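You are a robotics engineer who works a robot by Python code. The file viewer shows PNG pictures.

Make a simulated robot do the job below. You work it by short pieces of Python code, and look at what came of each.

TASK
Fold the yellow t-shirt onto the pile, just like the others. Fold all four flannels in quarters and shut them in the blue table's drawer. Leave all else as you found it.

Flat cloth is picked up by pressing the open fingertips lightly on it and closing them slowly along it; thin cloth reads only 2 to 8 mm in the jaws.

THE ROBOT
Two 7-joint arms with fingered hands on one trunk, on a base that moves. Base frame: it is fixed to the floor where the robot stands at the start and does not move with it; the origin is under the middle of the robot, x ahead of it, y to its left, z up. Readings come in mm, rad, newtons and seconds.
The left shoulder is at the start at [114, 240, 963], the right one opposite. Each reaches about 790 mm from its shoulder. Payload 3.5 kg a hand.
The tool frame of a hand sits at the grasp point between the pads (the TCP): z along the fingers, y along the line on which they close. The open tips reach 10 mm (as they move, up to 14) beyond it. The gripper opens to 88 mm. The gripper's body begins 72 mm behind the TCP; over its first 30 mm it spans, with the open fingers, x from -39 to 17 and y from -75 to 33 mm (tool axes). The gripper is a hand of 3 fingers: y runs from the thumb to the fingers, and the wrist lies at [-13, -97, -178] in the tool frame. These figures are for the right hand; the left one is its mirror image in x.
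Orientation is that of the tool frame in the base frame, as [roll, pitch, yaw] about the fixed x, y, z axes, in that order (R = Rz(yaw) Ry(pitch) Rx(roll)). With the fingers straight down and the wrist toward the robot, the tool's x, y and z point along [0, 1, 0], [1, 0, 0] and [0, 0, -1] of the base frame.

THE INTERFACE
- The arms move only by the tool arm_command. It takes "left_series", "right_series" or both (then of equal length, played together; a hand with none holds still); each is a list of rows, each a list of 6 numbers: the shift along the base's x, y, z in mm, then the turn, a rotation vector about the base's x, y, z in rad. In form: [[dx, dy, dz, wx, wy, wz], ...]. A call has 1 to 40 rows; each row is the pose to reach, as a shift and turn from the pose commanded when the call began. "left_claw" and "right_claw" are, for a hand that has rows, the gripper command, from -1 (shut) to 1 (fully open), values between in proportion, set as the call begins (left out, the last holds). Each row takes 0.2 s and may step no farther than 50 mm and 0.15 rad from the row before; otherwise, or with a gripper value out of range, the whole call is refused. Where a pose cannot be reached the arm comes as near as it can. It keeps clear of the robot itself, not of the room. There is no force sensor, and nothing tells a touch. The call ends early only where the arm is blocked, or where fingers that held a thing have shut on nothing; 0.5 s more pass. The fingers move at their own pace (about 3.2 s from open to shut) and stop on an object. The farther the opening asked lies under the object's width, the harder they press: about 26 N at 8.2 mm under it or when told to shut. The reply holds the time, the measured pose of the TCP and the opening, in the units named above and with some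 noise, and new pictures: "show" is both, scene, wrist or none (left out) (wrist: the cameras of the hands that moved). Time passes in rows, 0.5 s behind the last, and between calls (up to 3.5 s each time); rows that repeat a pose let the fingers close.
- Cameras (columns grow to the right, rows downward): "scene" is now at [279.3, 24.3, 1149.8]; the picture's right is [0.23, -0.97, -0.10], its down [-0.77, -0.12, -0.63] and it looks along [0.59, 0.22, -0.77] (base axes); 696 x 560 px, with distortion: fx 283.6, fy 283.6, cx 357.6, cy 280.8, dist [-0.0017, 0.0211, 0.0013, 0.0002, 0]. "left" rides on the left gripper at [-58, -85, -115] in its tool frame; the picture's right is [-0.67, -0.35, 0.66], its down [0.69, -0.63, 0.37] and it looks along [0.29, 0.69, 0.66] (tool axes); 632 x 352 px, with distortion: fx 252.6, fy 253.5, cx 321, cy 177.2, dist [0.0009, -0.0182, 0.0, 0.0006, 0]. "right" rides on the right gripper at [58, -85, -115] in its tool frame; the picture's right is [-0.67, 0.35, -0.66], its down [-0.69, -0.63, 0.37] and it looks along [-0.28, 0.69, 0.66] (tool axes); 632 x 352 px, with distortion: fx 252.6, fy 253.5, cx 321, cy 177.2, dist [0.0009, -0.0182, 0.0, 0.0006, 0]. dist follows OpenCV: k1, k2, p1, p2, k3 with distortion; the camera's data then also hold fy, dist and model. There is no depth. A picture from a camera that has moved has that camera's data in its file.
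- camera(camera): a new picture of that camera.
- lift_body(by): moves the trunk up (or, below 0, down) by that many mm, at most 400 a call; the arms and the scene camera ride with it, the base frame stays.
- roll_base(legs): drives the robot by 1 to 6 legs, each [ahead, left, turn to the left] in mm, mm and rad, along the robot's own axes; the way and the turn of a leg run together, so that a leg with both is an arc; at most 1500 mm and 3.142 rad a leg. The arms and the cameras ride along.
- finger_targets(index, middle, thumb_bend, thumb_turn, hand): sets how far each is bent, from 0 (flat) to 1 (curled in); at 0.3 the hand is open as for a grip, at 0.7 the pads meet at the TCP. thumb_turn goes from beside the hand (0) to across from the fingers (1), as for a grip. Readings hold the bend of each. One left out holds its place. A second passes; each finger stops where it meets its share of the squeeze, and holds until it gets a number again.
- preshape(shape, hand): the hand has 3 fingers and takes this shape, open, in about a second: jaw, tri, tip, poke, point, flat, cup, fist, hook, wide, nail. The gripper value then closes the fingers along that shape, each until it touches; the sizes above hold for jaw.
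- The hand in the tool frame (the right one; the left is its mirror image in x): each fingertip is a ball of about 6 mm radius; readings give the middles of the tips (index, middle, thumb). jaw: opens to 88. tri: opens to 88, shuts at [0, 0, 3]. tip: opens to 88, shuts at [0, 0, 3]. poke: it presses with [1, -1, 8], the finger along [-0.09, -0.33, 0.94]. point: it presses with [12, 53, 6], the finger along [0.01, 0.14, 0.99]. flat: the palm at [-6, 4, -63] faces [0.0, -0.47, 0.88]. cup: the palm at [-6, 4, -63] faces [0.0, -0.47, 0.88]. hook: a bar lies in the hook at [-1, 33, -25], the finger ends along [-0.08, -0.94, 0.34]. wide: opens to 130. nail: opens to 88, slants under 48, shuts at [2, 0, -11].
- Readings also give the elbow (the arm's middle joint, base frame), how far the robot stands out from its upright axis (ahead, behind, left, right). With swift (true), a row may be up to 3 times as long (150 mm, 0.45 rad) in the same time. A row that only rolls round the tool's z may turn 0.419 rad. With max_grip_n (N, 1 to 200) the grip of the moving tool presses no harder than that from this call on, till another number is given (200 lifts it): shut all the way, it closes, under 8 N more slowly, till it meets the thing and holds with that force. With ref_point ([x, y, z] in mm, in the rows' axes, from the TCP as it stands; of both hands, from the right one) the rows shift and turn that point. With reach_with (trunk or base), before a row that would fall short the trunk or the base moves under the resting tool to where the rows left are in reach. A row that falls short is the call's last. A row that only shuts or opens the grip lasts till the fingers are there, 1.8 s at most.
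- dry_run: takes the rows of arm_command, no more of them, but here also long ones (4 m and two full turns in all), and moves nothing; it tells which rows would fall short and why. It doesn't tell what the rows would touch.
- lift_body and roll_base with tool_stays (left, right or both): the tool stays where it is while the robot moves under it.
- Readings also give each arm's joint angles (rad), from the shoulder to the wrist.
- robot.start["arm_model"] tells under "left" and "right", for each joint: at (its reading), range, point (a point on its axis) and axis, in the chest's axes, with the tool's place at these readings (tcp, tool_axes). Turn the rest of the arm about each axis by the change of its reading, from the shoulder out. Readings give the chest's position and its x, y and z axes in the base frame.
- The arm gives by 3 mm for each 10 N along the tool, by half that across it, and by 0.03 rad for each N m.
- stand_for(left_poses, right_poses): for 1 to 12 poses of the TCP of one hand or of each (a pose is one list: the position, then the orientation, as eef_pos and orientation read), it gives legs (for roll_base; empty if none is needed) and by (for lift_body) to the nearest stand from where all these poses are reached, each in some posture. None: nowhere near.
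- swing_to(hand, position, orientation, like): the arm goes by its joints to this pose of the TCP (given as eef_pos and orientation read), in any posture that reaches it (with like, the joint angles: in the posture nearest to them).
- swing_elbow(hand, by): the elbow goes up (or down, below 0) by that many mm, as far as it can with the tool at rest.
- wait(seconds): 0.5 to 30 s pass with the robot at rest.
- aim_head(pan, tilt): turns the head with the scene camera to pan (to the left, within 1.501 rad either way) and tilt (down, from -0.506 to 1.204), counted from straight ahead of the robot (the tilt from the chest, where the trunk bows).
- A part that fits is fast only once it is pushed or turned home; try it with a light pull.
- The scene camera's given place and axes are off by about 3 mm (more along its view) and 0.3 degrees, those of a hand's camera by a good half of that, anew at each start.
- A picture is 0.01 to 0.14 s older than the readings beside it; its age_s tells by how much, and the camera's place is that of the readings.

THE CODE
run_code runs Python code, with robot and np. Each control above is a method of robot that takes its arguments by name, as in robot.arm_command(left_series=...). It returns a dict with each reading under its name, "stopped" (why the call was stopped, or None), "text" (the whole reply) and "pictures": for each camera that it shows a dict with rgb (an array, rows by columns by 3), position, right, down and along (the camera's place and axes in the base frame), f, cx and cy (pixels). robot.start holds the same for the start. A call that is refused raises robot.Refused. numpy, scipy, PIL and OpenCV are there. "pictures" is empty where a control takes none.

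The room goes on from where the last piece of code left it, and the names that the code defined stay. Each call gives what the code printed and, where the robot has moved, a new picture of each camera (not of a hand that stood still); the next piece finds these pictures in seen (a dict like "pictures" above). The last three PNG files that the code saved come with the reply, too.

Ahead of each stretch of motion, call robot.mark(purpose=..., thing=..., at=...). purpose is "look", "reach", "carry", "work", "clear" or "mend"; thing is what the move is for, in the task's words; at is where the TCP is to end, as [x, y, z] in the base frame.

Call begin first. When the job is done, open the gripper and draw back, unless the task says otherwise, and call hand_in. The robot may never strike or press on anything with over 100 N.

Request:
begin()

```text
The code runs in /workdir/runs/start0.
t: 0.0
left_eef_pos: [425.5, 364.7, 820.3]
left_orientation: [-3.14, 0.0, 1.569]
left_opening: 87.5
left_shape: jaw
left_bend: [0.3, 0.3, 0.3, 0.97]
left_fingertips: [[-5.5, 49.2, 2.3], [9.5, 49.4, 3.5], [-0.2, -49.1, 1.0]]
left_joint angles: [-0.504, 1.501, 1.009, 2.447, 1.646, -1.358, 1.176]
left_elbow: [90.0, 541.0, 980.0]
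right_eef_pos: [477.6, -44.9, 885.5]
right_orientation: [3.141, 0.002, 1.571]
right_opening: 87.5
right_shape: jaw
right_bend: [0.3, 0.3, 0.3, 0.97]
right_fingertips: [[4.3, 48.6, 1.7], [-8.9, 49.2, 2.7], [0.4, -50.5, 0.9]]
right_joint angles: [2.251, 0.983, -1.381, 2.276, -2.438, 1.904, -1.946]
right_elbow: [403.0, -343.0, 1097.0]
trunk travel left (down, up): [-69.0, 386.0]
robot x, y, heading: [2.2, 2.7, 0.002]
stands out: [540.0, 240.0, 610.0, 400.0]
chest position: [88.5, 1.1, 971.0]
chest axes: [[0.9238, -0.0004, -0.383], [0.0, 1.0, -0.0012], [0.383, 0.0011, 0.9238]]
head pan, tilt: [0.257, 0.508]
at 0 s; pictures: scene, right, left
```

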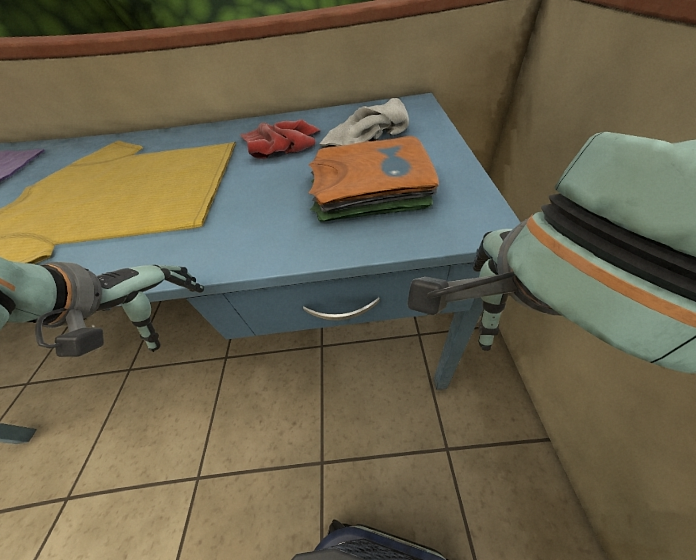

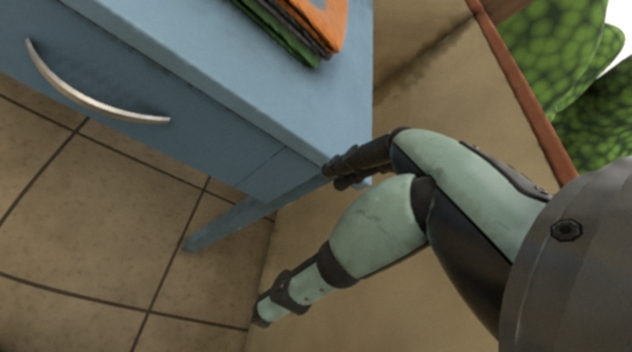

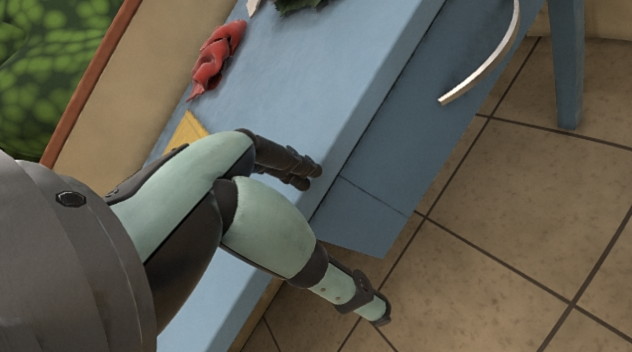

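```python
print(robot.start.keys())
print(robot.start['text'])
print(robot.start['arm_model'])
for k,v in robot.start['pictures'].items():
    print(k,{a:b for a,b in v.items() if a!='rgb'})
import os; print(os.listdir('.'))
from PIL import Image
P0=robot.start['pictures']
Image.fromarray(P0['scene']['rgb']).resize((1392,1120),Image.LANCZOS).save('s0.png')
```

```text
dict_keys(['stopped', 'text', 't', 'left_eef_pos', 'left_orientation', 'left_opening', 'left_shape', 'left_bend', 'left_fingertips', 'left_joint angles', 'left_elbow', 'right_eef_pos', 'right_orientation', 'right_opening', 'right_shape', 'right_bend', 'right_fingertips', 'right_joint angles', 'right_elbow', 'trunk travel left (down, up)', 'robot x, y, heading', 'stands out', 'chest position', 'chest axes', 'head pan, tilt', 'pictures', 'arm_model'])
t: 0.0
left_eef_pos: [425.5, 364.7, 820.3]
left_orientation: [-3.14, 0.0, 1.569]
left_opening: 87.5
left_shape: jaw
left_bend: [0.3, 0.3, 0.3, 0.97]
left_fingertips: [[-5.5, 49.2, 2.3], [9.5, 49.4, 3.5], [-0.2, -49.1, 1.0]]
left_joint angles: [-0.504, 1.501, 1.009, 2.447, 1.646, -1.358, 1.176]
left_elbow: [90.0, 541.0, 980.0]
right_eef_pos: [477.6, -44.9, 885.5]
right_orientation: [3.141, 0.002, 1.571]
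right_opening: 87.5
right_shape: jaw
right_bend: [0.3, 0.3, 0.3, 0.97]
right_fingertips: [[4.3, 48.6, 1.7], [-8.9, 49.2, 2.7], [0.4, -50.5, 0.9]]
right_joint angles: [2.251, 0.983, -1.381, 2.276, -2.438, 1.904, -1.946]
right_elbow: [403.0, -343.0, 1097.0]
trunk travel left (down, up): [-69.0, 386.0]
robot x, y, heading: [2.2, 2.7, 0.002]
stands out: [540.0, 240.0, 610.0, 400.0]
chest position: [88.5, 1.1, 971.0]
chest axes: [[0.9238, -0.0004, -0.383], [0.0, 1.0, -0.0012], [0.383, 0.0011, 0.9238]]
head pan, tilt: [0.257, 0.508]
{'left': {'at': [-0.50475, 1.50168, 1.00863, 2.44678, 1.64672, -1.35734, 1.17653], 'range': [[-1.15192, 2.96706], [-0.40143, 2.56563], [-2.56563, 2.56563], [0.03491, 2.51327], [-2.86234, 2.86234], [-2.86234, 2.86234], [-3.00197, 3.00197]], 'point': [[35.7, 171.9, 0.3], [26.0, 238.5, 2.7], [10.2, 327.5, 0.3], [-2.2, 539.7, 9.6], [75.2, 501.9, 51.9], [206.6, 375.3, 118.9], [254.1, 375.3, 91.1]], 'axis': [[0.0016, -0.955, -0.2966], [0.8771, 0.1438, -0.4583], [0.1748, -0.9843, 0.0257], [0.5036, 0.067, -0.8613], [-0.676, 0.6514, -0.3446], [-0.8357, -0.3311, -0.4382], [-0.8631, -0.0005, 0.505]], 'slides': [False, False, False, False, False, False, False], 'tcp': [364.5, 362.7, -7.9], 'tool_axes': [[0.0007, 1.0, 0.0022], [0.9228, -0.0015, 0.3854], [0.3854, 0.0018, -0.9228]]}, 'right': {'at': [2.25165, 0.9821, -1.3809, 2.27626, -2.43753, 1.90433, -1.94657], 'range': [[-1.15192, 2.96706], [-0.40143, 2.56563], [-2.56563, 2.56563], [0.03491, 2.51327], [-2.86234, 2.86234], [-2.86234, 2.86234], [-3.00197, 3.00197]], 'point': [[35.9, -174.1, -0.1], [51.2, -232.0, 30.9], [105.5, -273.4, 90.1], [242.5, -344.4, 236.5], [252.0, -248.9, 237.6], [229.6, -59.9, 197.9], [277.2, -59.9, 170.2]], 'axis': [[-0.0008, -0.9557, 0.2945], [0.6326, -0.2285, -0.74], [0.6007, -0.4583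, 0.6551], [-0.7135, 0.0623, 0.6979], [-0.1149, 0.9722, -0.2043], [0.026, 0.3185, -0.9476], [0.8639, 0.0011, -0.5037]], 'slides': [False, False, False, False, False, False, False], 'tcp': [387.7, -47.0, 71.4], 'tool_axes': [[-0.0009, 1.0, 0.0007], [0.9222, 0.0005, 0.3867], [0.3867, 0.001, -0.9222]]}}
scene {'position': array([ 279.3,   24.3, 1149.8]), 'right': array([ 0.2344, -0.9674, -0.096 ]), 'down': array([-0.7693, -0.1242, -0.6267]), 'along': array([ 0.5944,  0.2208, -0.7733]), 'f': 283.6, 'cx': 357.6, 'cy': 280.8, 'fy': 283.6, 'dist': array([-0.0017,  0.0211,  0.0013,  0.0002,  0.    ]), 'model': 'radial', 'age_s': 0.085}
right {'position': array([ 392.1,   13.8, 1000.1]), 'right': array([ 0.3501, -0.6687,  0.656 ]), 'down': array([-0.6289, -0.6868, -0.3644]), 'along': array([ 0.6942, -0.285 , -0.661 ]), 'f': 252.6, 'cx': 321.0, 'cy': 177.2, 'fy': 253.5, 'dist': array([ 0.0009, -0.0182,  0.    ,  0.0006,  0.    ]), 'model': 'radial', 'age_s': 0.088}
left {'position': array([340. , 306.5, 934.5]), 'right': array([-0.3508, -0.6699, -0.6544]), 'down': array([-0.6299,  0.6858, -0.3645]), 'along': array([ 0.693 ,  0.2844, -0.6625]), 'f': 252.6, 'cx': 321.0, 'cy': 177.2, 'fy': 253.5, 'dist': array([ 0.0009, -0.0182,  0.    ,  0.0006,  0.    ]), 'model': 'radial', 'age_s': 0.092}
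['now.json', '.link', '.new', '.mark', '.shown', 'printed.txt', 'pics']
at 0 s; pictures: s0.png
```

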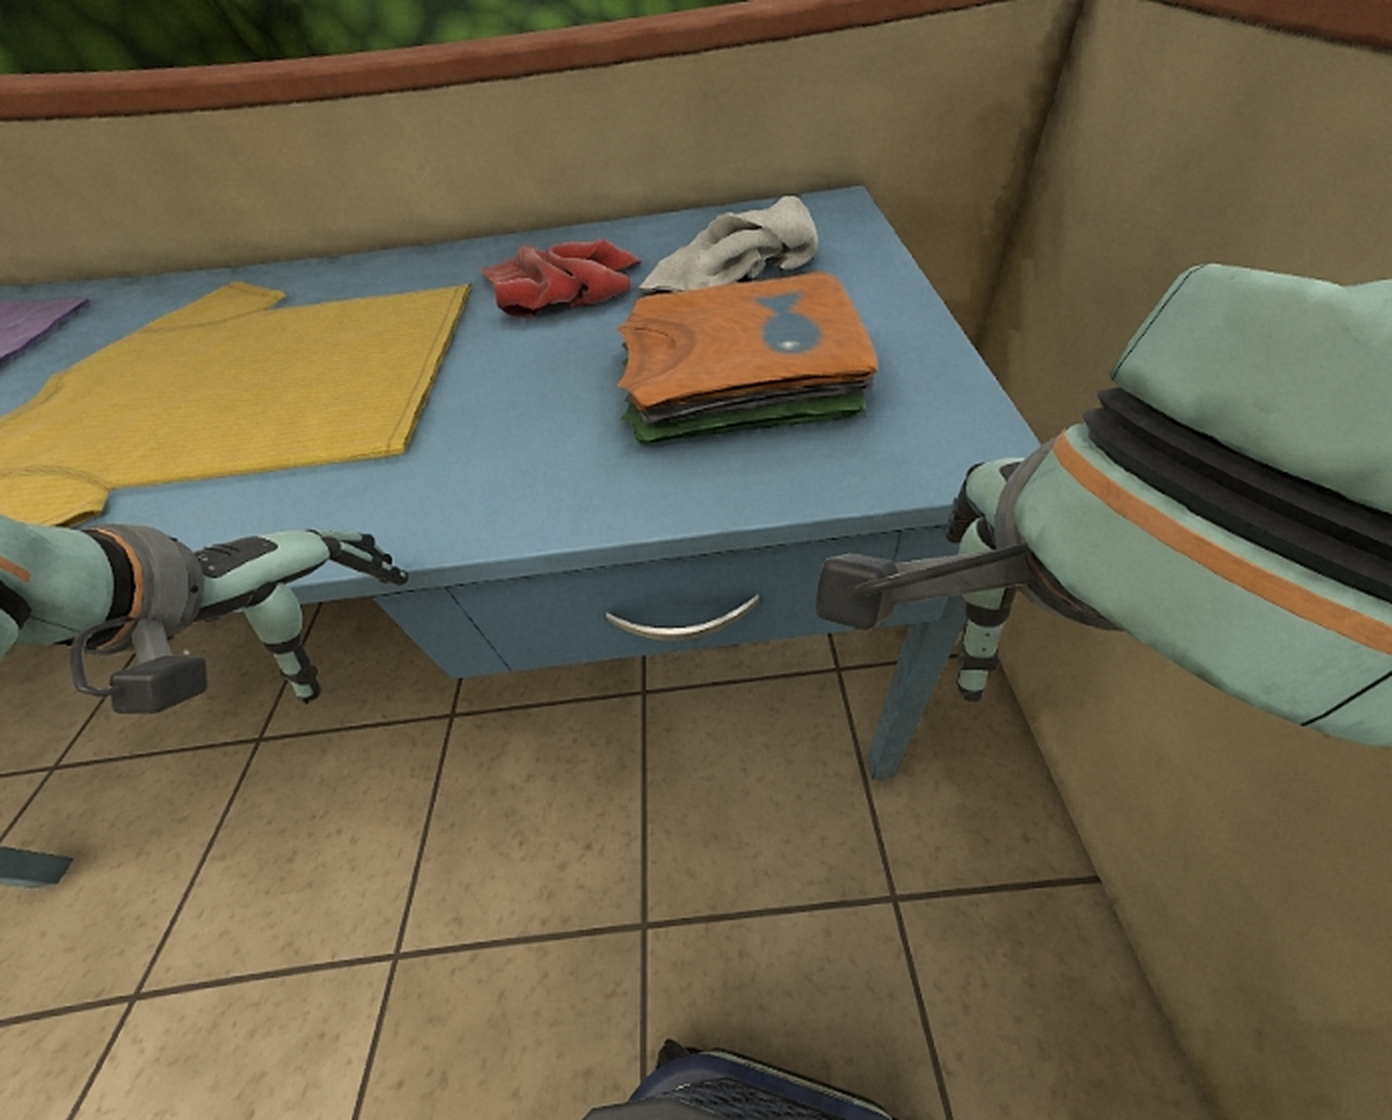

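```python
import cv2
from scipy.spatial.transform import Rotation as Rot
def Kd(p):
    return np.array([[p['f'],0,p['cx']],[0,p.get('fy',p['f']),p['cy']],[0,0,1.]]), np.array(p.get('dist',np.zeros(5)),float)
def ray(p,u,v):
    K,d=Kd(p)
    x,y=cv2.undistortPoints(np.array([[[u,v]]],float),K,d)[0,0]
    r=np.array(p['right'])*x+np.array(p['down'])*y+np.array(p['along'])
    return np.array(p['position'],float), r/np.linalg.norm(r)
def onz(p,u,v,z):
    o,r=ray(p,u,v); return o+r*(z-o[2])/r[2]
def proj(p,X):
    X=np.atleast_2d(np.array(X,float)); K,d=Kd(p)
    R=np.array([p['right'],p['down'],p['along']]); c=(X-np.array(p['position']))@R.T
    uv,_=cv2.projectPoints(c,np.zeros(3),np.zeros(3),K,d); return uv[:,0]
def tri(*obs):
    A=np.zeros((3,3));b=np.zeros(3);rs=[]
    for p,u,v in obs:
        o,r=ray(p,u,v);M=np.eye(3)-np.outer(r,r);A+=M;b+=M@o;rs.append((o,M))
    X=np.linalg.solve(A,b)
    return X,[round(float(np.linalg.norm(M@(X-o))),1) for o,M in rs]
def crop(p,name,box=None,s=3,grid=0):
    im=p['rgb'] if isinstance(p,dict) else p
    if box is None: box=(0,0,im.shape[1],im.shape[0])
    x0,y0,x1,y1=box
    c=cv2.resize(im[y0:y1,x0:x1],None,fx=s,fy=s,interpolation=cv2.INTER_CUBIC).copy()
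    if grid:
        for x in range((x0//grid+1)*grid,x1,grid):
            X=int((x-x0+.5)*s);cv2.line(c,(X,0),(X,8),(255,255,255),1);cv2.putText(c,str(x),(X-12,20),0,.4,(255,255,255),1)
        for y in range((y0//grid+1)*grid,y1,grid):
            Y=int((y-y0+.5)*s);cv2.line(c,(0,Y),(8,Y),(255,255,255),1);cv2.putText(c,str(y),(10,Y+4),0,.4,(255,255,255),1)
    Image.fromarray(c).save(name)
np.set_printoptions(precision=3,suppress=True,linewidth=150)
robot.mark(purpose="look",thing="the table with the t-shirt and flannels",at=[425,365,820])
r=robot.aim_head(pan=0.95,tilt=0.35)
S1=r['pictures']['scene']; print(r['text'])
crop(S1,'s1.png',s=2)
```

```text
t: 1.5
left_eef_pos: [425.4, 365.0, 820.4]
left_orientation: [-3.14, 0.002, 1.569]
left_opening: 87.5
left_shape: jaw
left_bend: [0.3, 0.3, 0.3, 0.97]
left_fingertips: [[-5.5, 49.2, 2.3], [9.5, 49.4, 3.5], [-0.2, -49.1, 1.0]]
left_joint angles: [-0.504, 1.501, 1.009, 2.445, 1.649, -1.358, 1.175]
left_elbow: [90.0, 541.0, 980.0]
right_eef_pos: [477.8, -45.3, 885.0]
right_orientation: [-3.14, 0.002, 1.571]
right_opening: 87.8
right_shape: jaw
right_bend: [0.3, 0.3, 0.3, 0.97]
right_fingertips: [[4.3, 48.6, 1.7], [-8.9, 49.2, 2.7], [0.4, -50.5, 0.9]]
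right_joint angles: [2.251, 0.983, -1.382, 2.276, -2.436, 1.904, -1.948]
right_elbow: [403.0, -343.0, 1097.0]
trunk travel left (down, up): [-69.0, 386.0]
robot x, y, heading: [2.2, 2.7, 0.002]
stands out: [540.0, 240.0, 610.0, 400.0]
chest position: [88.4, 1.2, 971.0]
chest axes: [[0.9238, -0.0005, -0.3829], [0.0, 1.0, -0.0012], [0.3829, 0.0011, 0.9238]]
head pan, tilt: [0.949, 0.351]
at 1 s; pictures: scene, s1.png
```

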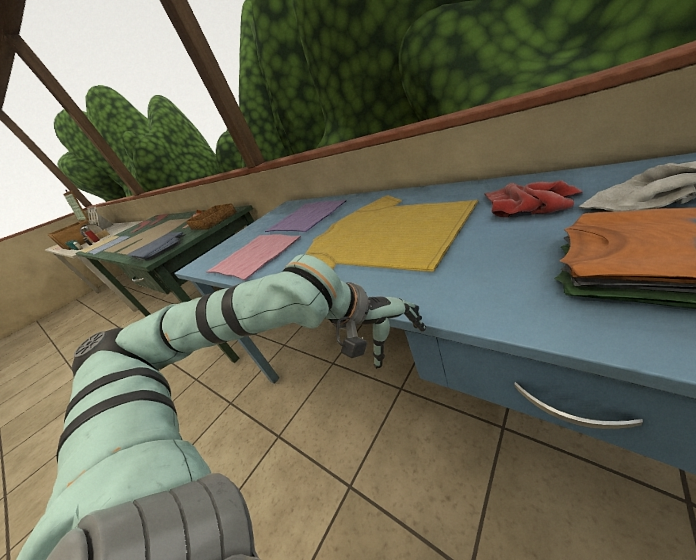

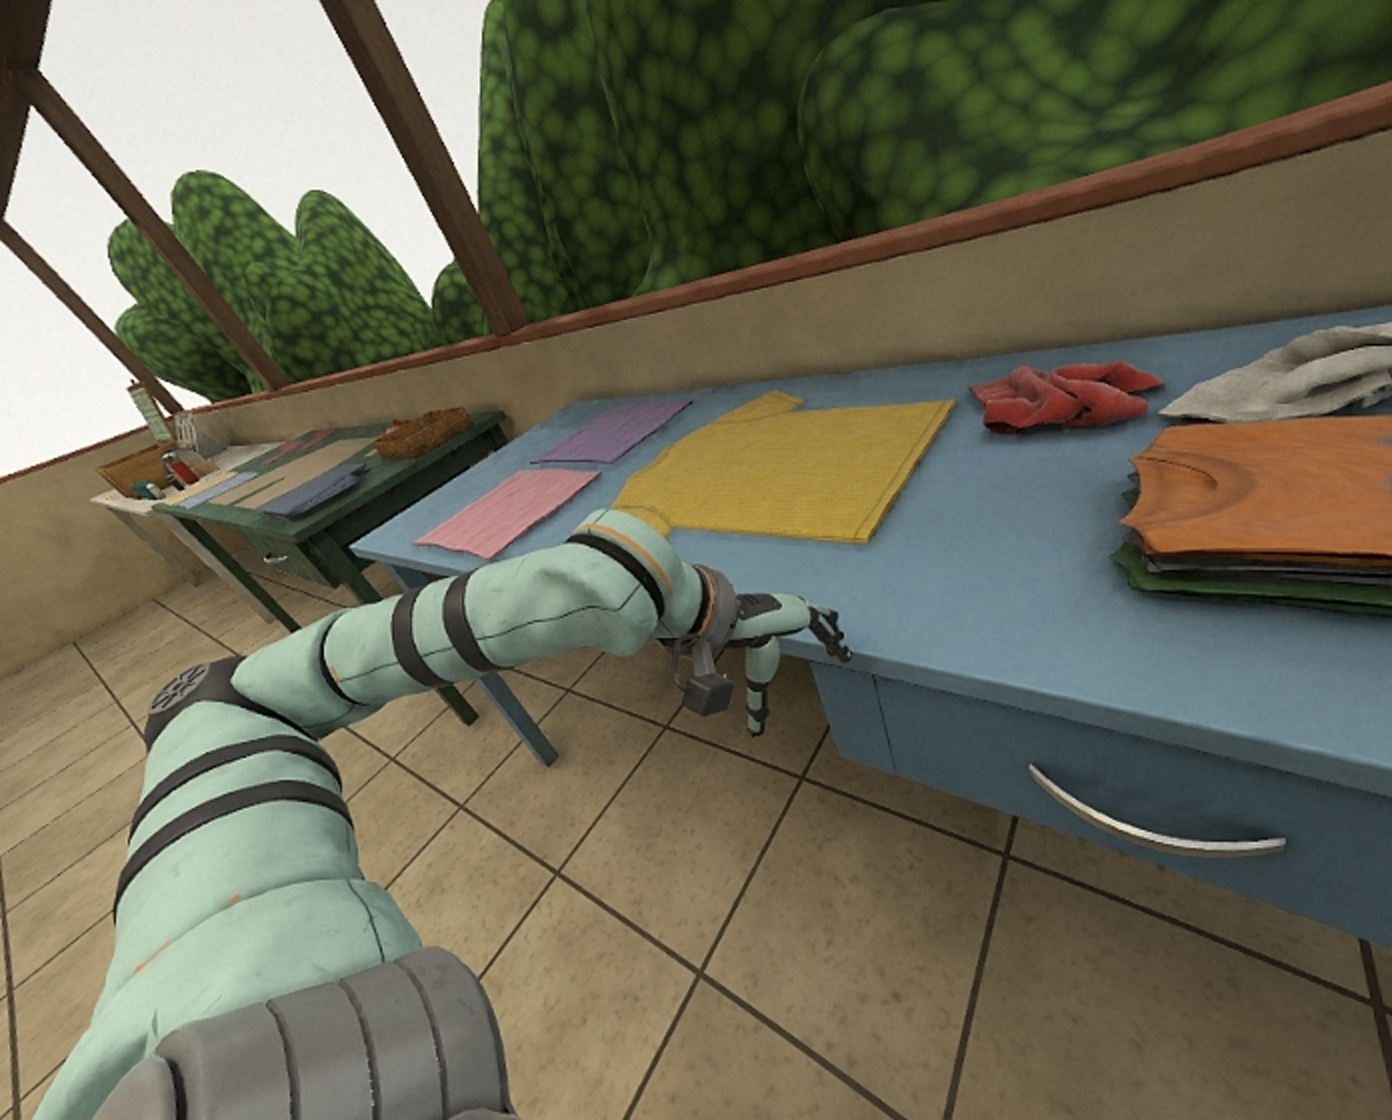

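```python
S0=P0['scene']
crop(S0,'a.png',(220,80,460,240),s=6,grid=20)
crop(S1,'b.png',(40,170,380,330),s=4,grid=20)
crop(P0['left'],'c.png',s=2,grid=40)
```

```text
at 1 s; pictures: a.png, b.png, c.png
```

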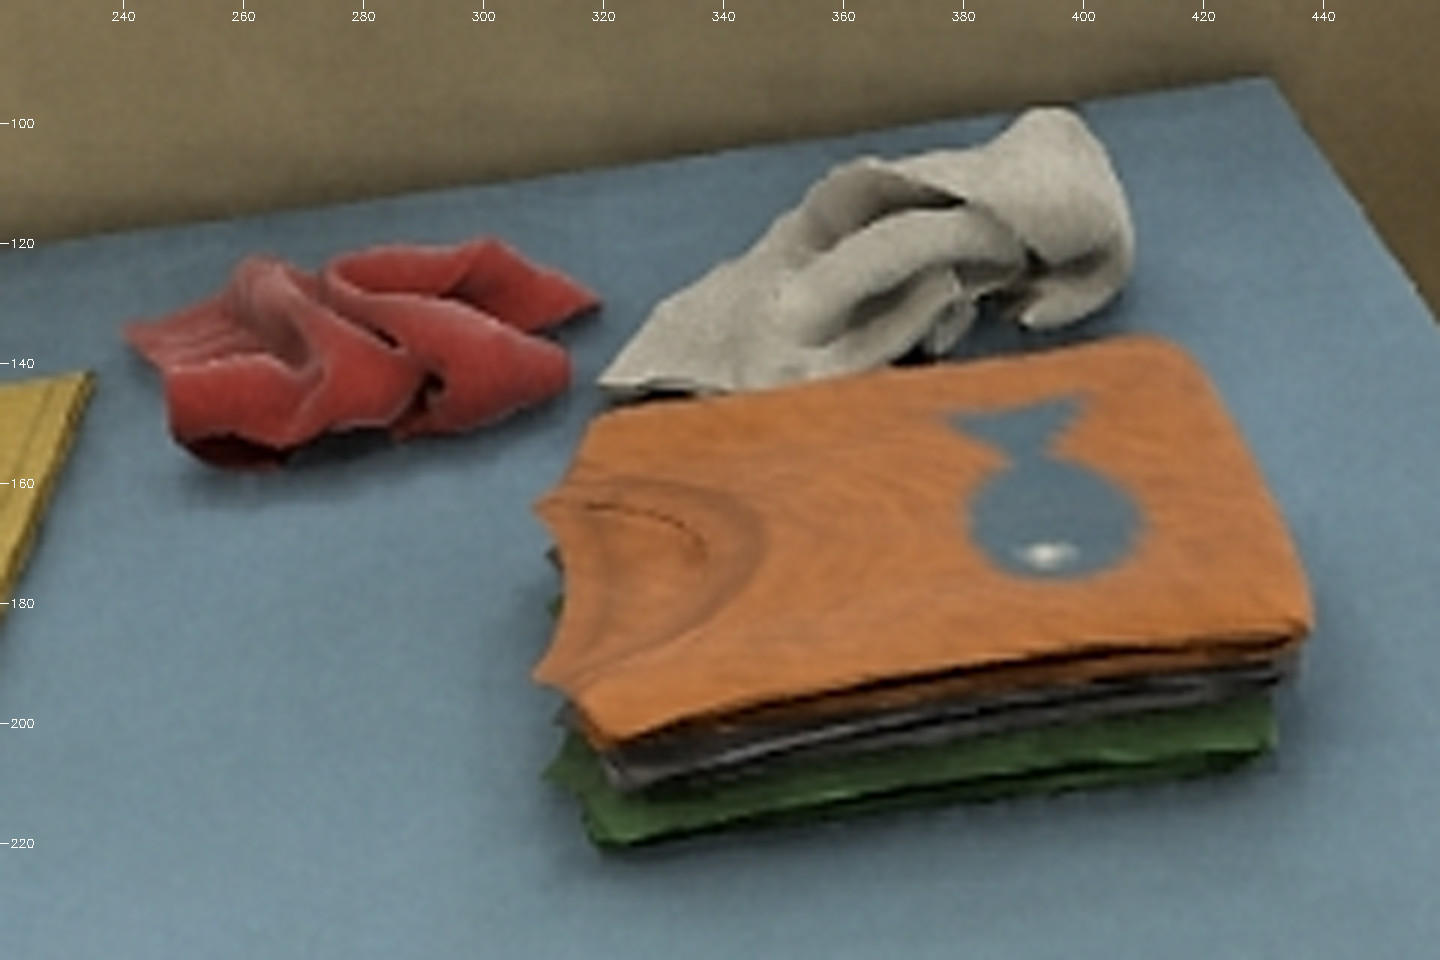

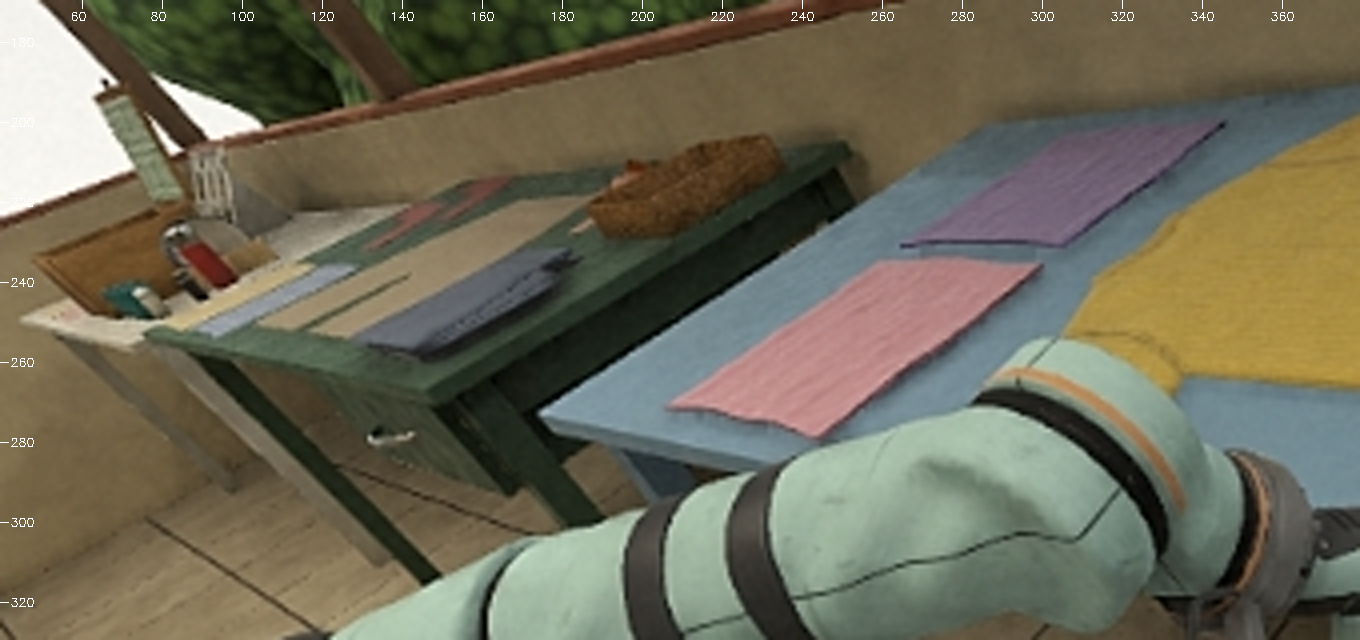

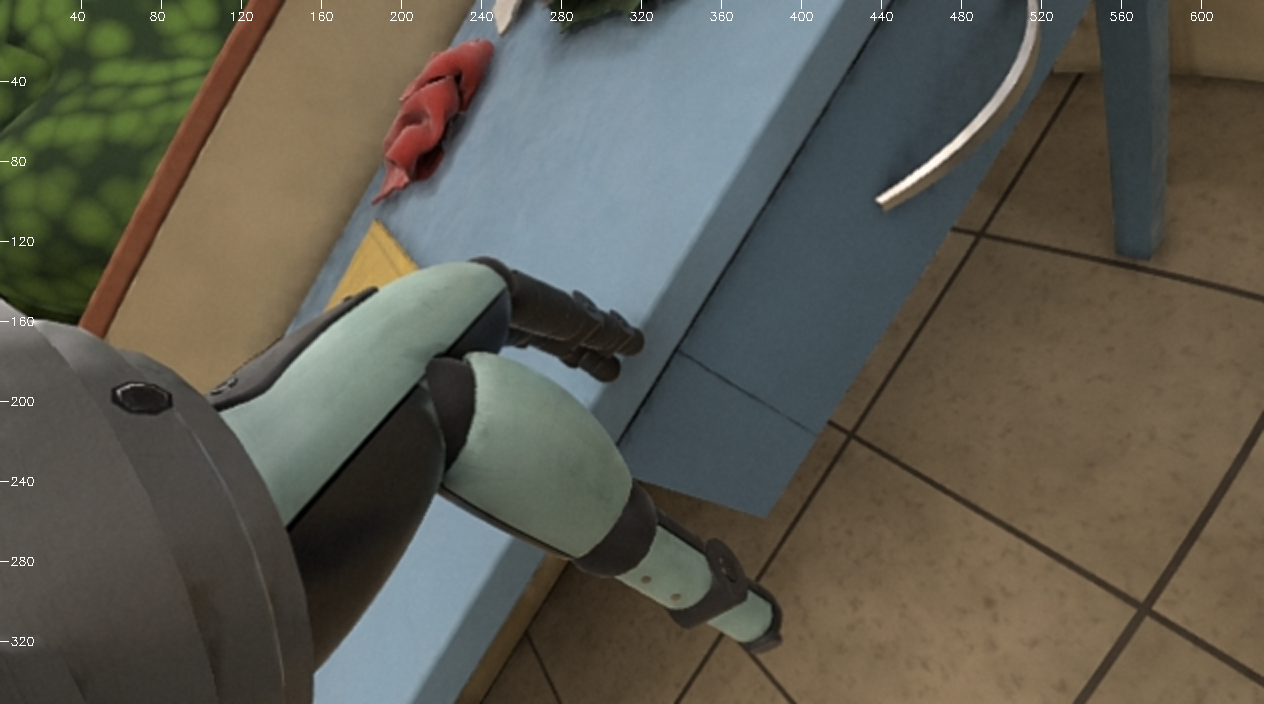

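```python
L0=P0['left'];R0=P0['right']
print('hem far',tri((S0,234.8,141.3),(L0,187,109.5),(S1,477.5,200)))
print('handle L',tri((S0,303.5,307),(L0,439,101),(S1,515.5,383),(R0,27,40)))
print('handle R',tri((S0,379.5,297.5),(R0,170,119),(S1,642,421.5)))
print('drawer TL',tri((S0,223.5,293.5),(L0,339,174.5),(S1,437,338)))
print('drawer BL',tri((S0,255.5,335.5),(L0,408,217),(S1,447,386)))
print('drawer TR',tri((S0,450,265.5),(R0,284,147)))
print('red corner',tri((S0,240,134.5),(L0,185.5,101)))
print('grey corner',tri((S0,319,143),(L0,250,17)))
print('orange corner',tri((S0,438,184),(R0,338,53)))
crop(S0,'a.png',(0,120,260,350),s=5,grid=20)
crop(S0,'b.png',(260,200,560,400),s=5,grid=20)
crop(R0,'c.png',s=2,grid=40)
```

```text
hem far (array([982.311, 589.098, 804.179]), [3.5, 3.4, 2.1])
handle L (array([542.667, 241.948, 696.466]), [3.3, 2.9, 1.3, 1.7])
handle R (array([593.559, 101.577, 691.506]), [3.0, 1.3, 1.8])
drawer TL (array([504.049, 363.15 , 766.974]), [2.5, 3.1, 1.2])
drawer BL (array([499.733, 361.313, 621.33 ]), [2.8, 2.8, 3.2])
drawer TR (array([681.952, -26.945, 713.026]), [1.8, 1.8])
red corner (array([1010.584,  582.762,  811.603]), [3.2, 3.2])
grey corner (array([976.653, 329.548, 806.751]), [4.5, 4.5])
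orange corner (array([769.212,  17.37 , 838.923]), [1.1, 1.1])
at 1 s; pictures: a.png, b.png, c.png
```

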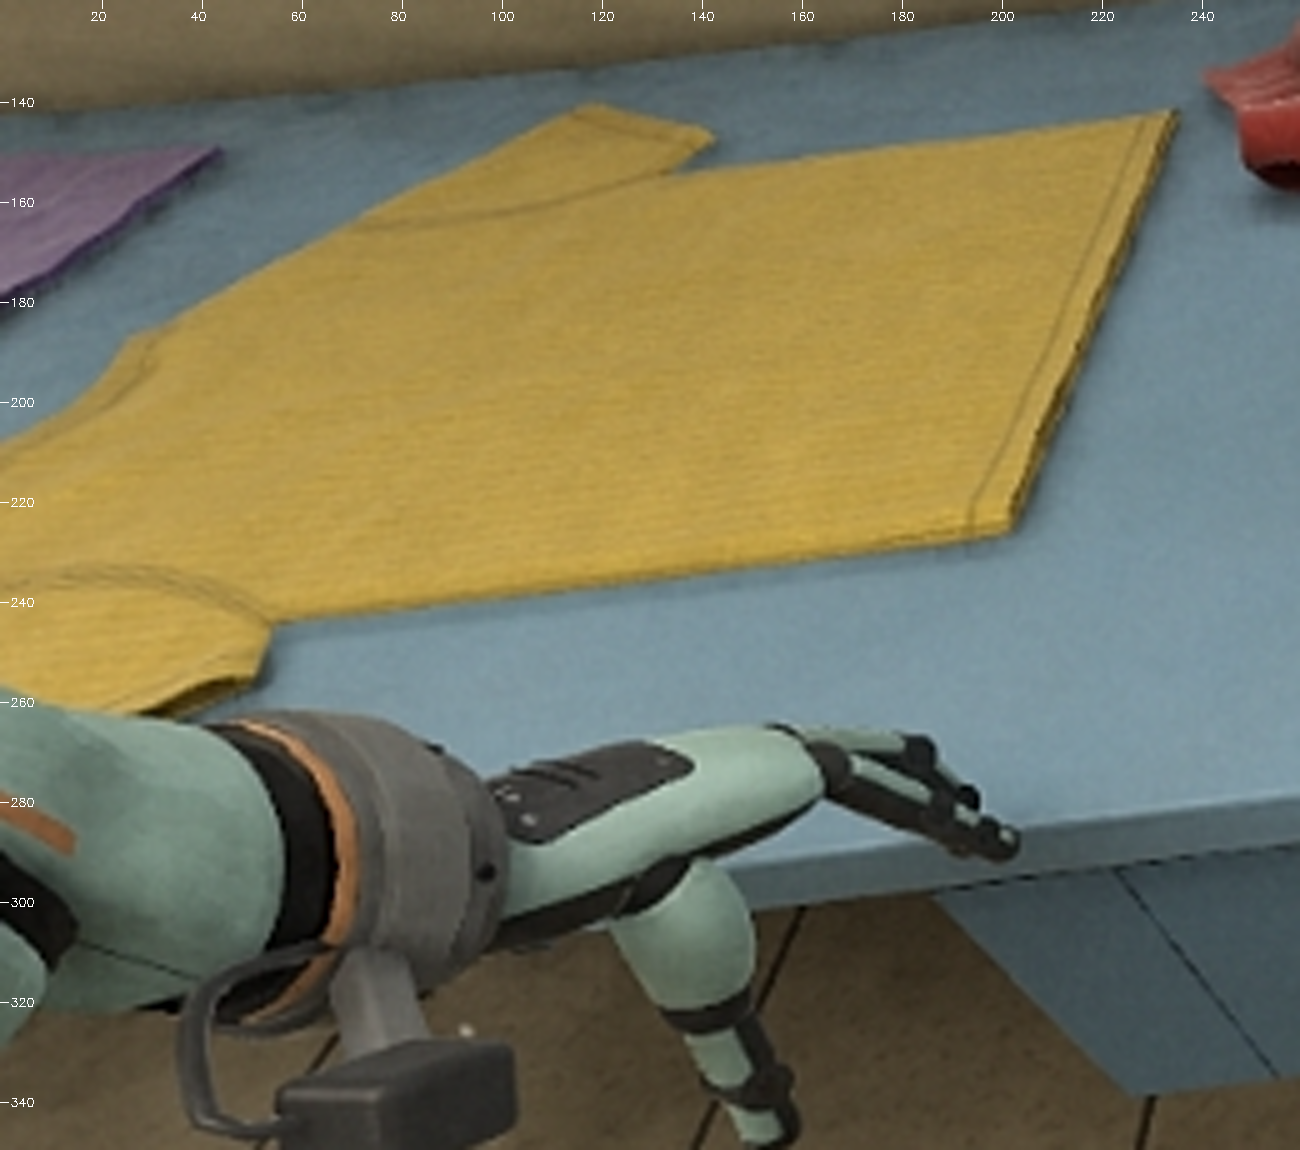

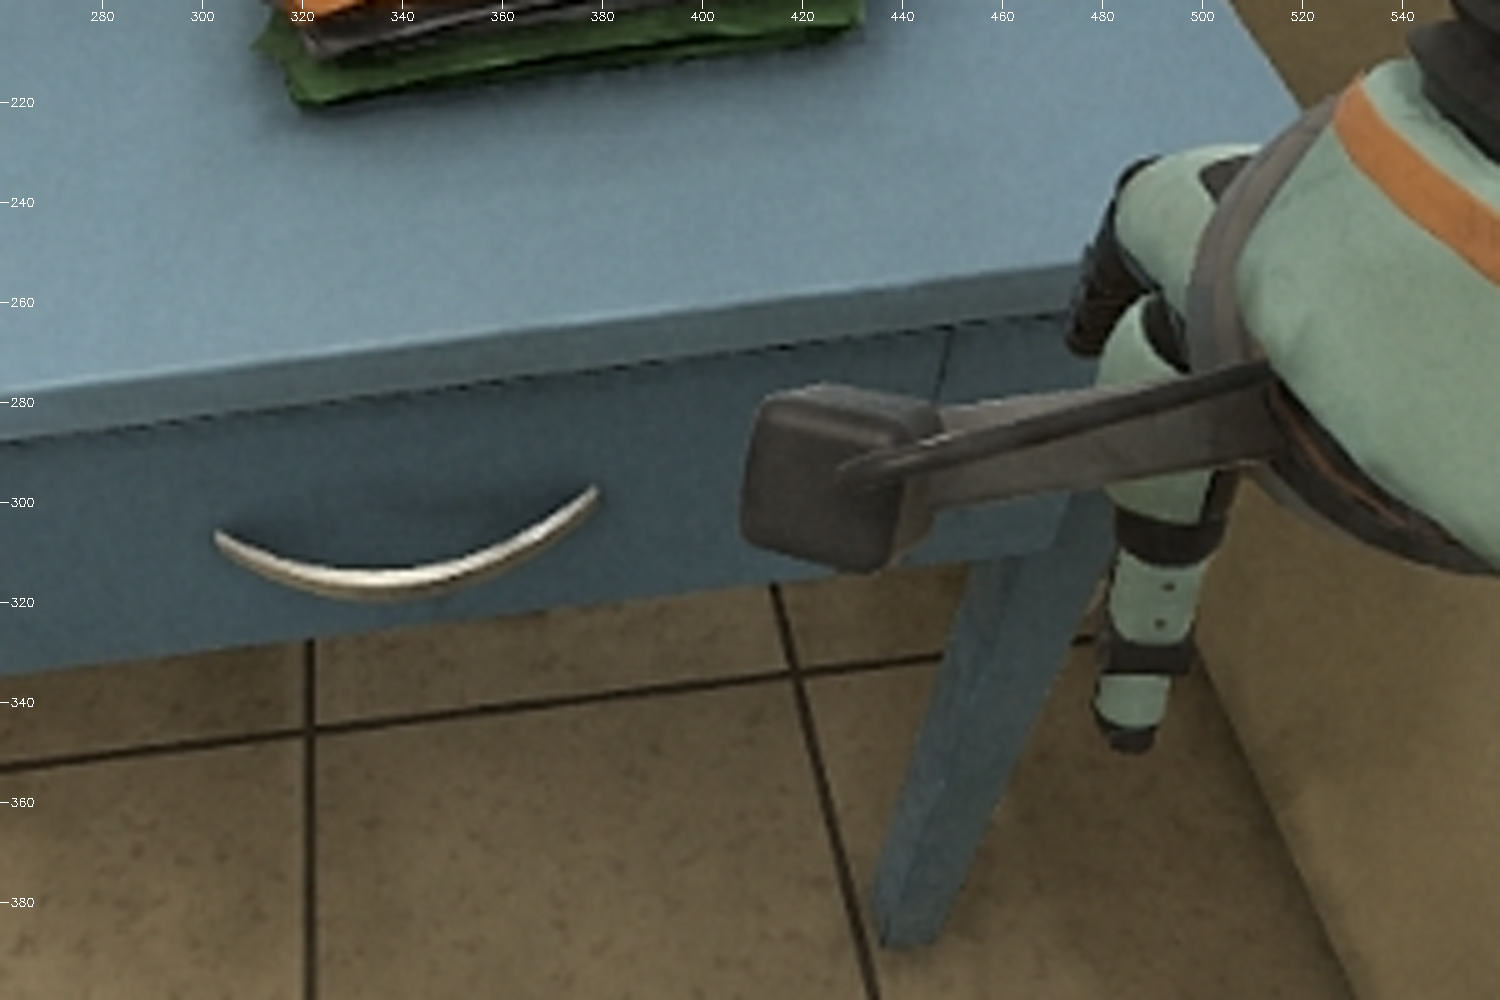

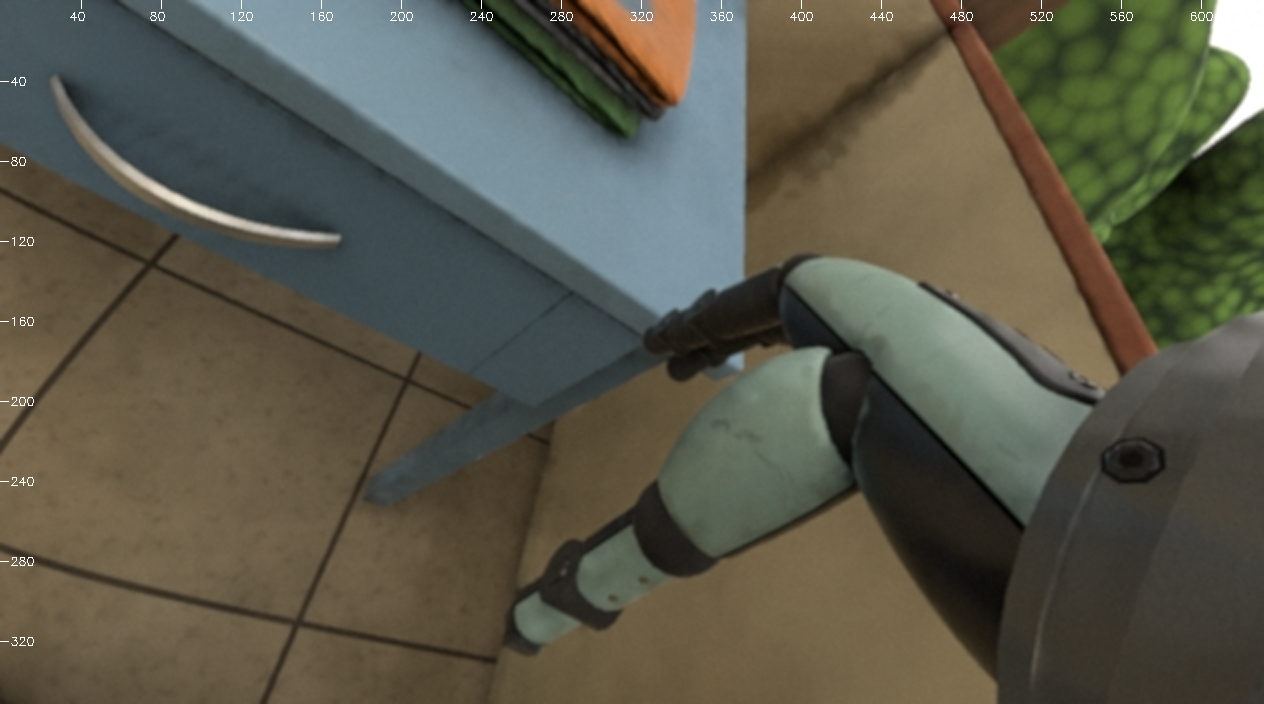

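```python
ZT=793
for nm,p,u,v in [('fe1',S0,260,277.3),('fe2',S0,470,251.5),('fe0',S0,155,292),('FL',S1,174.5,272.5),('BL',S1,286,200.5),('BR',S0,431,92),('be',S0,0,142.5),('re',S0,519,221),('fe3',S1,690,377)]:
    print(nm,onz(p,u,v,ZT))
print('leg',onz(S0,440,389,0),'wall',onz(S0,551,438,0),onz(S0,600,540,0), 'leftleg',onz(S1,275,382,0),'greenleg',onz(S1,236,361,0))
print('base',onz(S0,335,522,150),onz(S0,440,555,150))
```

```text
fe1 [534.241 294.827 793.   ]
fe2 [645.87 -47.23 793.  ]
fe0 [473.99  466.692 793.   ]
FL [ 134.624 1522.045  793.   ]
BL [ 828.983 1763.281  793.   ]
BR [1369.325   74.575  793.   ]
be [ 932.441 1422.303  793.   ]
re [ 735.695 -130.83   793.   ]
fe3 [606.007  82.339 793.   ]
leg [688.101 -94.024   0.   ] wall [ 602.459 -461.342    0.   ] [ 372.9   -534.169    0.   ] leftleg [ 189.626 1439.73     0.   ] greenleg [  59.494 1854.833    0.   ]
base [225.008 173.522 150.   ] [231.583 -98.964 150.   ]
at 1 s; pictures: none, as the robot has not moved
```

```python
TH=0.315
RT=Rot.from_euler('z',TH).as_matrix()
def T2B(p): return np.array(p,float)@RT.T
def B2T(p): return np.array(p,float)@RT
def ortho(p,name,U=(550,1400),V=(-400,1500),z=None,s=0.8,grid=100,ret=False):
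    z=ZT if z is None else z
    us=np.arange(U[1],U[0],-1/s); vs=np.arange(V[1],V[0],-1/s)
    VV,UU=np.meshgrid(vs,us)
    X=T2B(np.stack([UU.ravel(),VV.ravel(),np.full(UU.size,z)],1))
    R=np.array([p['right'],p['down'],p['along']]); c=(X-np.array(p['position']))@R.T
    K,d=Kd(p); zz=np.maximum(c[:,2],1e-3); x=c[:,0]/zz; y=c[:,1]/zz; r2=x*x+y*y
    k=1+d[0]*r2+d[1]*r2**2
    xd=x*k+2*d[2]*x*y+d[3]*(r2+2*x*x); yd=y*k+d[2]*(r2+2*y*y)+2*d[3]*x*y
    mx=K[0,0]*xd+K[0,2]; my=K[1,1]*yd+K[1,2]
    bad=(c[:,2]<1)|(r2>3.2); mx[bad]=-10; my[bad]=-10
    im=cv2.remap(p['rgb'],mx.reshape(UU.shape).astype('f4'),my.reshape(UU.shape).astype('f4'),cv2.INTER_CUBIC)
    raw=im.copy()
    if grid:
        ov=im.copy()
        for u in range(int(np.ceil(U[0]/grid))*grid,int(U[1]),grid):
            Y=int(round((U[1]-u)*s)); cv2.line(ov,(0,Y),(im.shape[1],Y),(255,255,255),1)
        for v in range(int(np.ceil(V[0]/grid))*grid,int(V[1]),grid):
            Xp=int(round((V[1]-v)*s)); cv2.line(ov,(Xp,0),(Xp,im.shape[0]),(255,255,255),1)
        im=cv2.addWeighted(ov,.22,im,.78,0)
        for u in range(int(np.ceil(U[0]/grid))*grid,int(U[1]),grid):
            Y=int(round((U[1]-u)*s)); cv2.putText(im,str(u),(2,Y-2),0,.42,(255,255,255),1)
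        for v in range(int(np.ceil(V[0]/grid))*grid,int(V[1]),grid):
            Xp=int(round((V[1]-v)*s)); cv2.putText(im,str(v),(Xp+2,12),0,.42,(255,255,255),1)
    if name: Image.fromarray(im).save(name)
    if ret: return raw
def pt(p,u,v,z=None): return B2T(onz(p,u,v,ZT if z is None else z))
ortho(S0,'a.png');ortho(S1,'b.png')
print(B2T([602.459,-461.342,0]),B2T([372.9,-534.169,0]),B2T([688,-94,0]),B2T([189.6,1439.7,0]),B2T([59.5,1854.8,0]))
print(B2T([542.667,241.948,696.466]),B2T([593.559,101.577,691.506]),B2T([504.049,363.15,766.974]))
```

```text
[ 429.884 -625.294    0.   ] [ 189.058 -623.417    0.   ] [ 625.025 -302.529    0.   ] [ 626.314 1310.12     0.   ] [ 631.22  1745.103    0.   ]
[590.925  61.916 696.466] [595.824 -87.315 691.506] [591.758 189.119 766.974]
at 1 s; pictures: a.png, b.png
```

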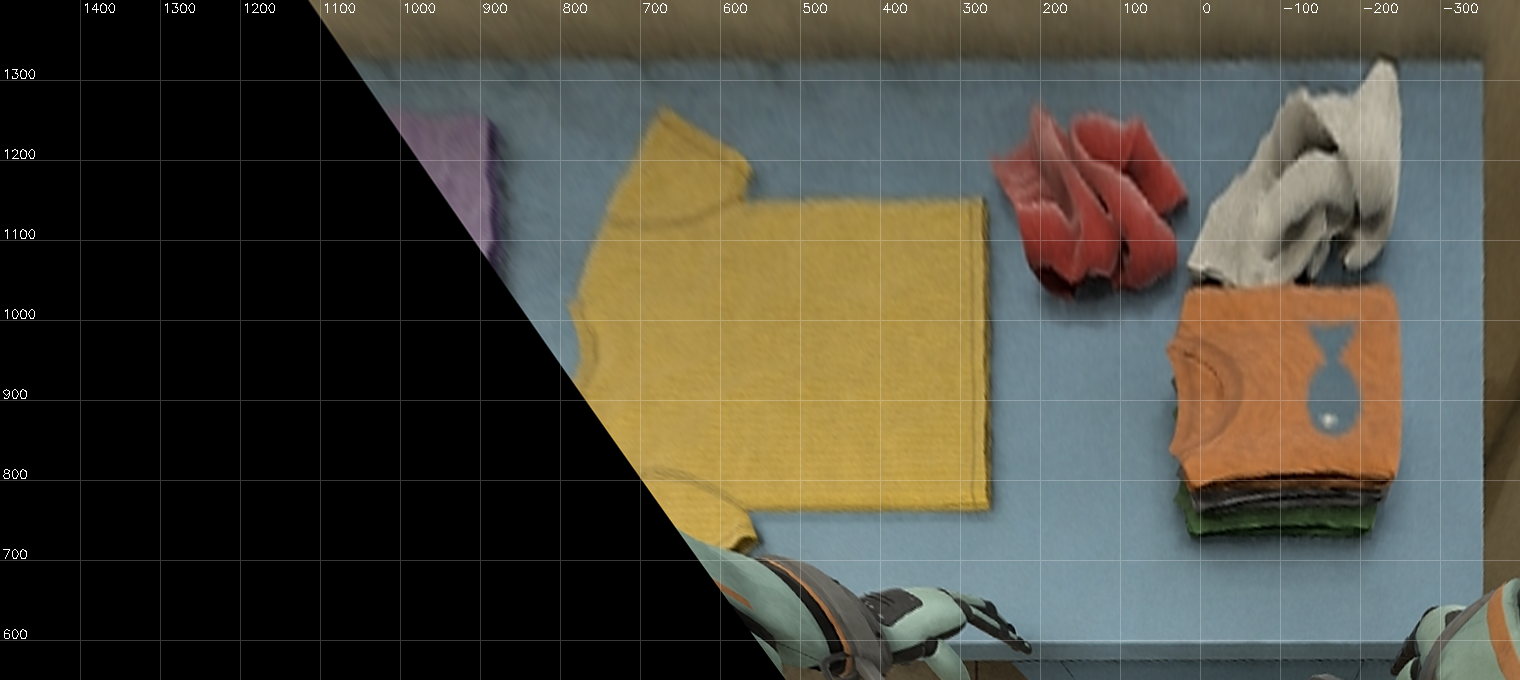

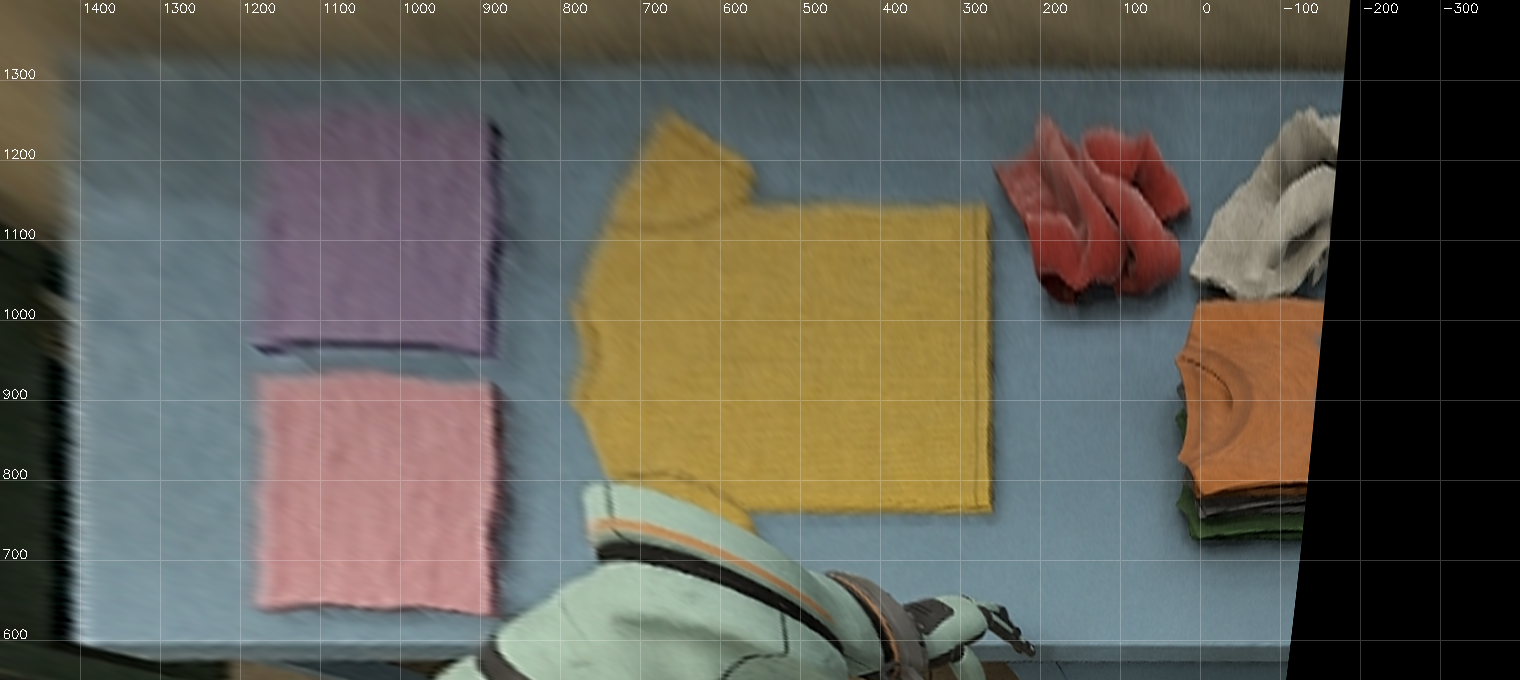

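```python
RD=np.array([[0,1,0],[1,0,0],[0,0,-1.]]).T
def Rtool(yaw=0,tilt=0,roll=0):
    # table-frame: yaw about up (0 = fingers side away from robot), tilt = tips lean toward finger side, roll about tool y
    return RT@Rot.from_euler('z',yaw).as_matrix()@Rot.from_euler('y',-tilt).as_matrix()@Rot.from_euler('x',roll).as_matrix()@RD
def pose(p,yaw=0,tilt=0,roll=0):
    return list(map(float,T2B(p)))+list(map(float,Rot.from_matrix(Rtool(yaw,tilt,roll)).as_euler('xyz')))
for L,R in [([pose([1205,630,800])],[pose([1130,285,800])]),([pose([1205,630,800]),pose([705,630,800])],[pose([1130,285,800]),pose([780,285,800])]),([pose([1240,1160,800])],[pose([1240,900,800])]),([pose([1320,630,800])],[pose([1320,285,800])])]:
    try:
        r=robot.stand_for(left_poses=L,right_poses=R); print(r['text'] if isinstance(r,dict) else r)
    except Exception as e: print('ERR',e)
r=robot.dry_run(left_series=[[300,-100,0,0,0,0],[350,-100,0,0,0,0],[400,-100,0,0,0,0],[450,-100,0,0,0,0]]);print(r)
```

```text
legs: [[300.0, 600.0, 0.0]]
by: 100.0
legs: None
by: None
legs: None
by: None
legs: None
by: None
{'stopped': None, 'text': 'left hand would fall short: row 4 (row 4: the arm is stretched; short by 43.0 mm and 0.0 rad; no clear posture reaches the last pose from here; it does with the base 100.0 mm ahead and 0.0 to the left; with reach_with the robot looks for a place from which the rows are in reach)\nleft fingertips at the last pose, as now bent (base frame): [[923.0, 259.0, 820.0], [924.0, 273.0, 819.0], [824.0, 264.0, 821.0]]', 'left hand would fall short': 'row 4 (row 4: the arm is stretched; short by 43.0 mm and 0.0 rad; no clear posture reaches the last pose from here; it does with the base 100.0 mm ahead and 0.0 to the left; with reach_with the robot looks for a place from which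 the rows are in reach)', 'left fingertips at the last pose, as now bent (base frame)': [[923.0, 259.0, 820.0], [924.0, 273.0, 819.0], [824.0, 264.0, 821.0]], 'pictures': {}}
at 1 s; pictures: scene
```

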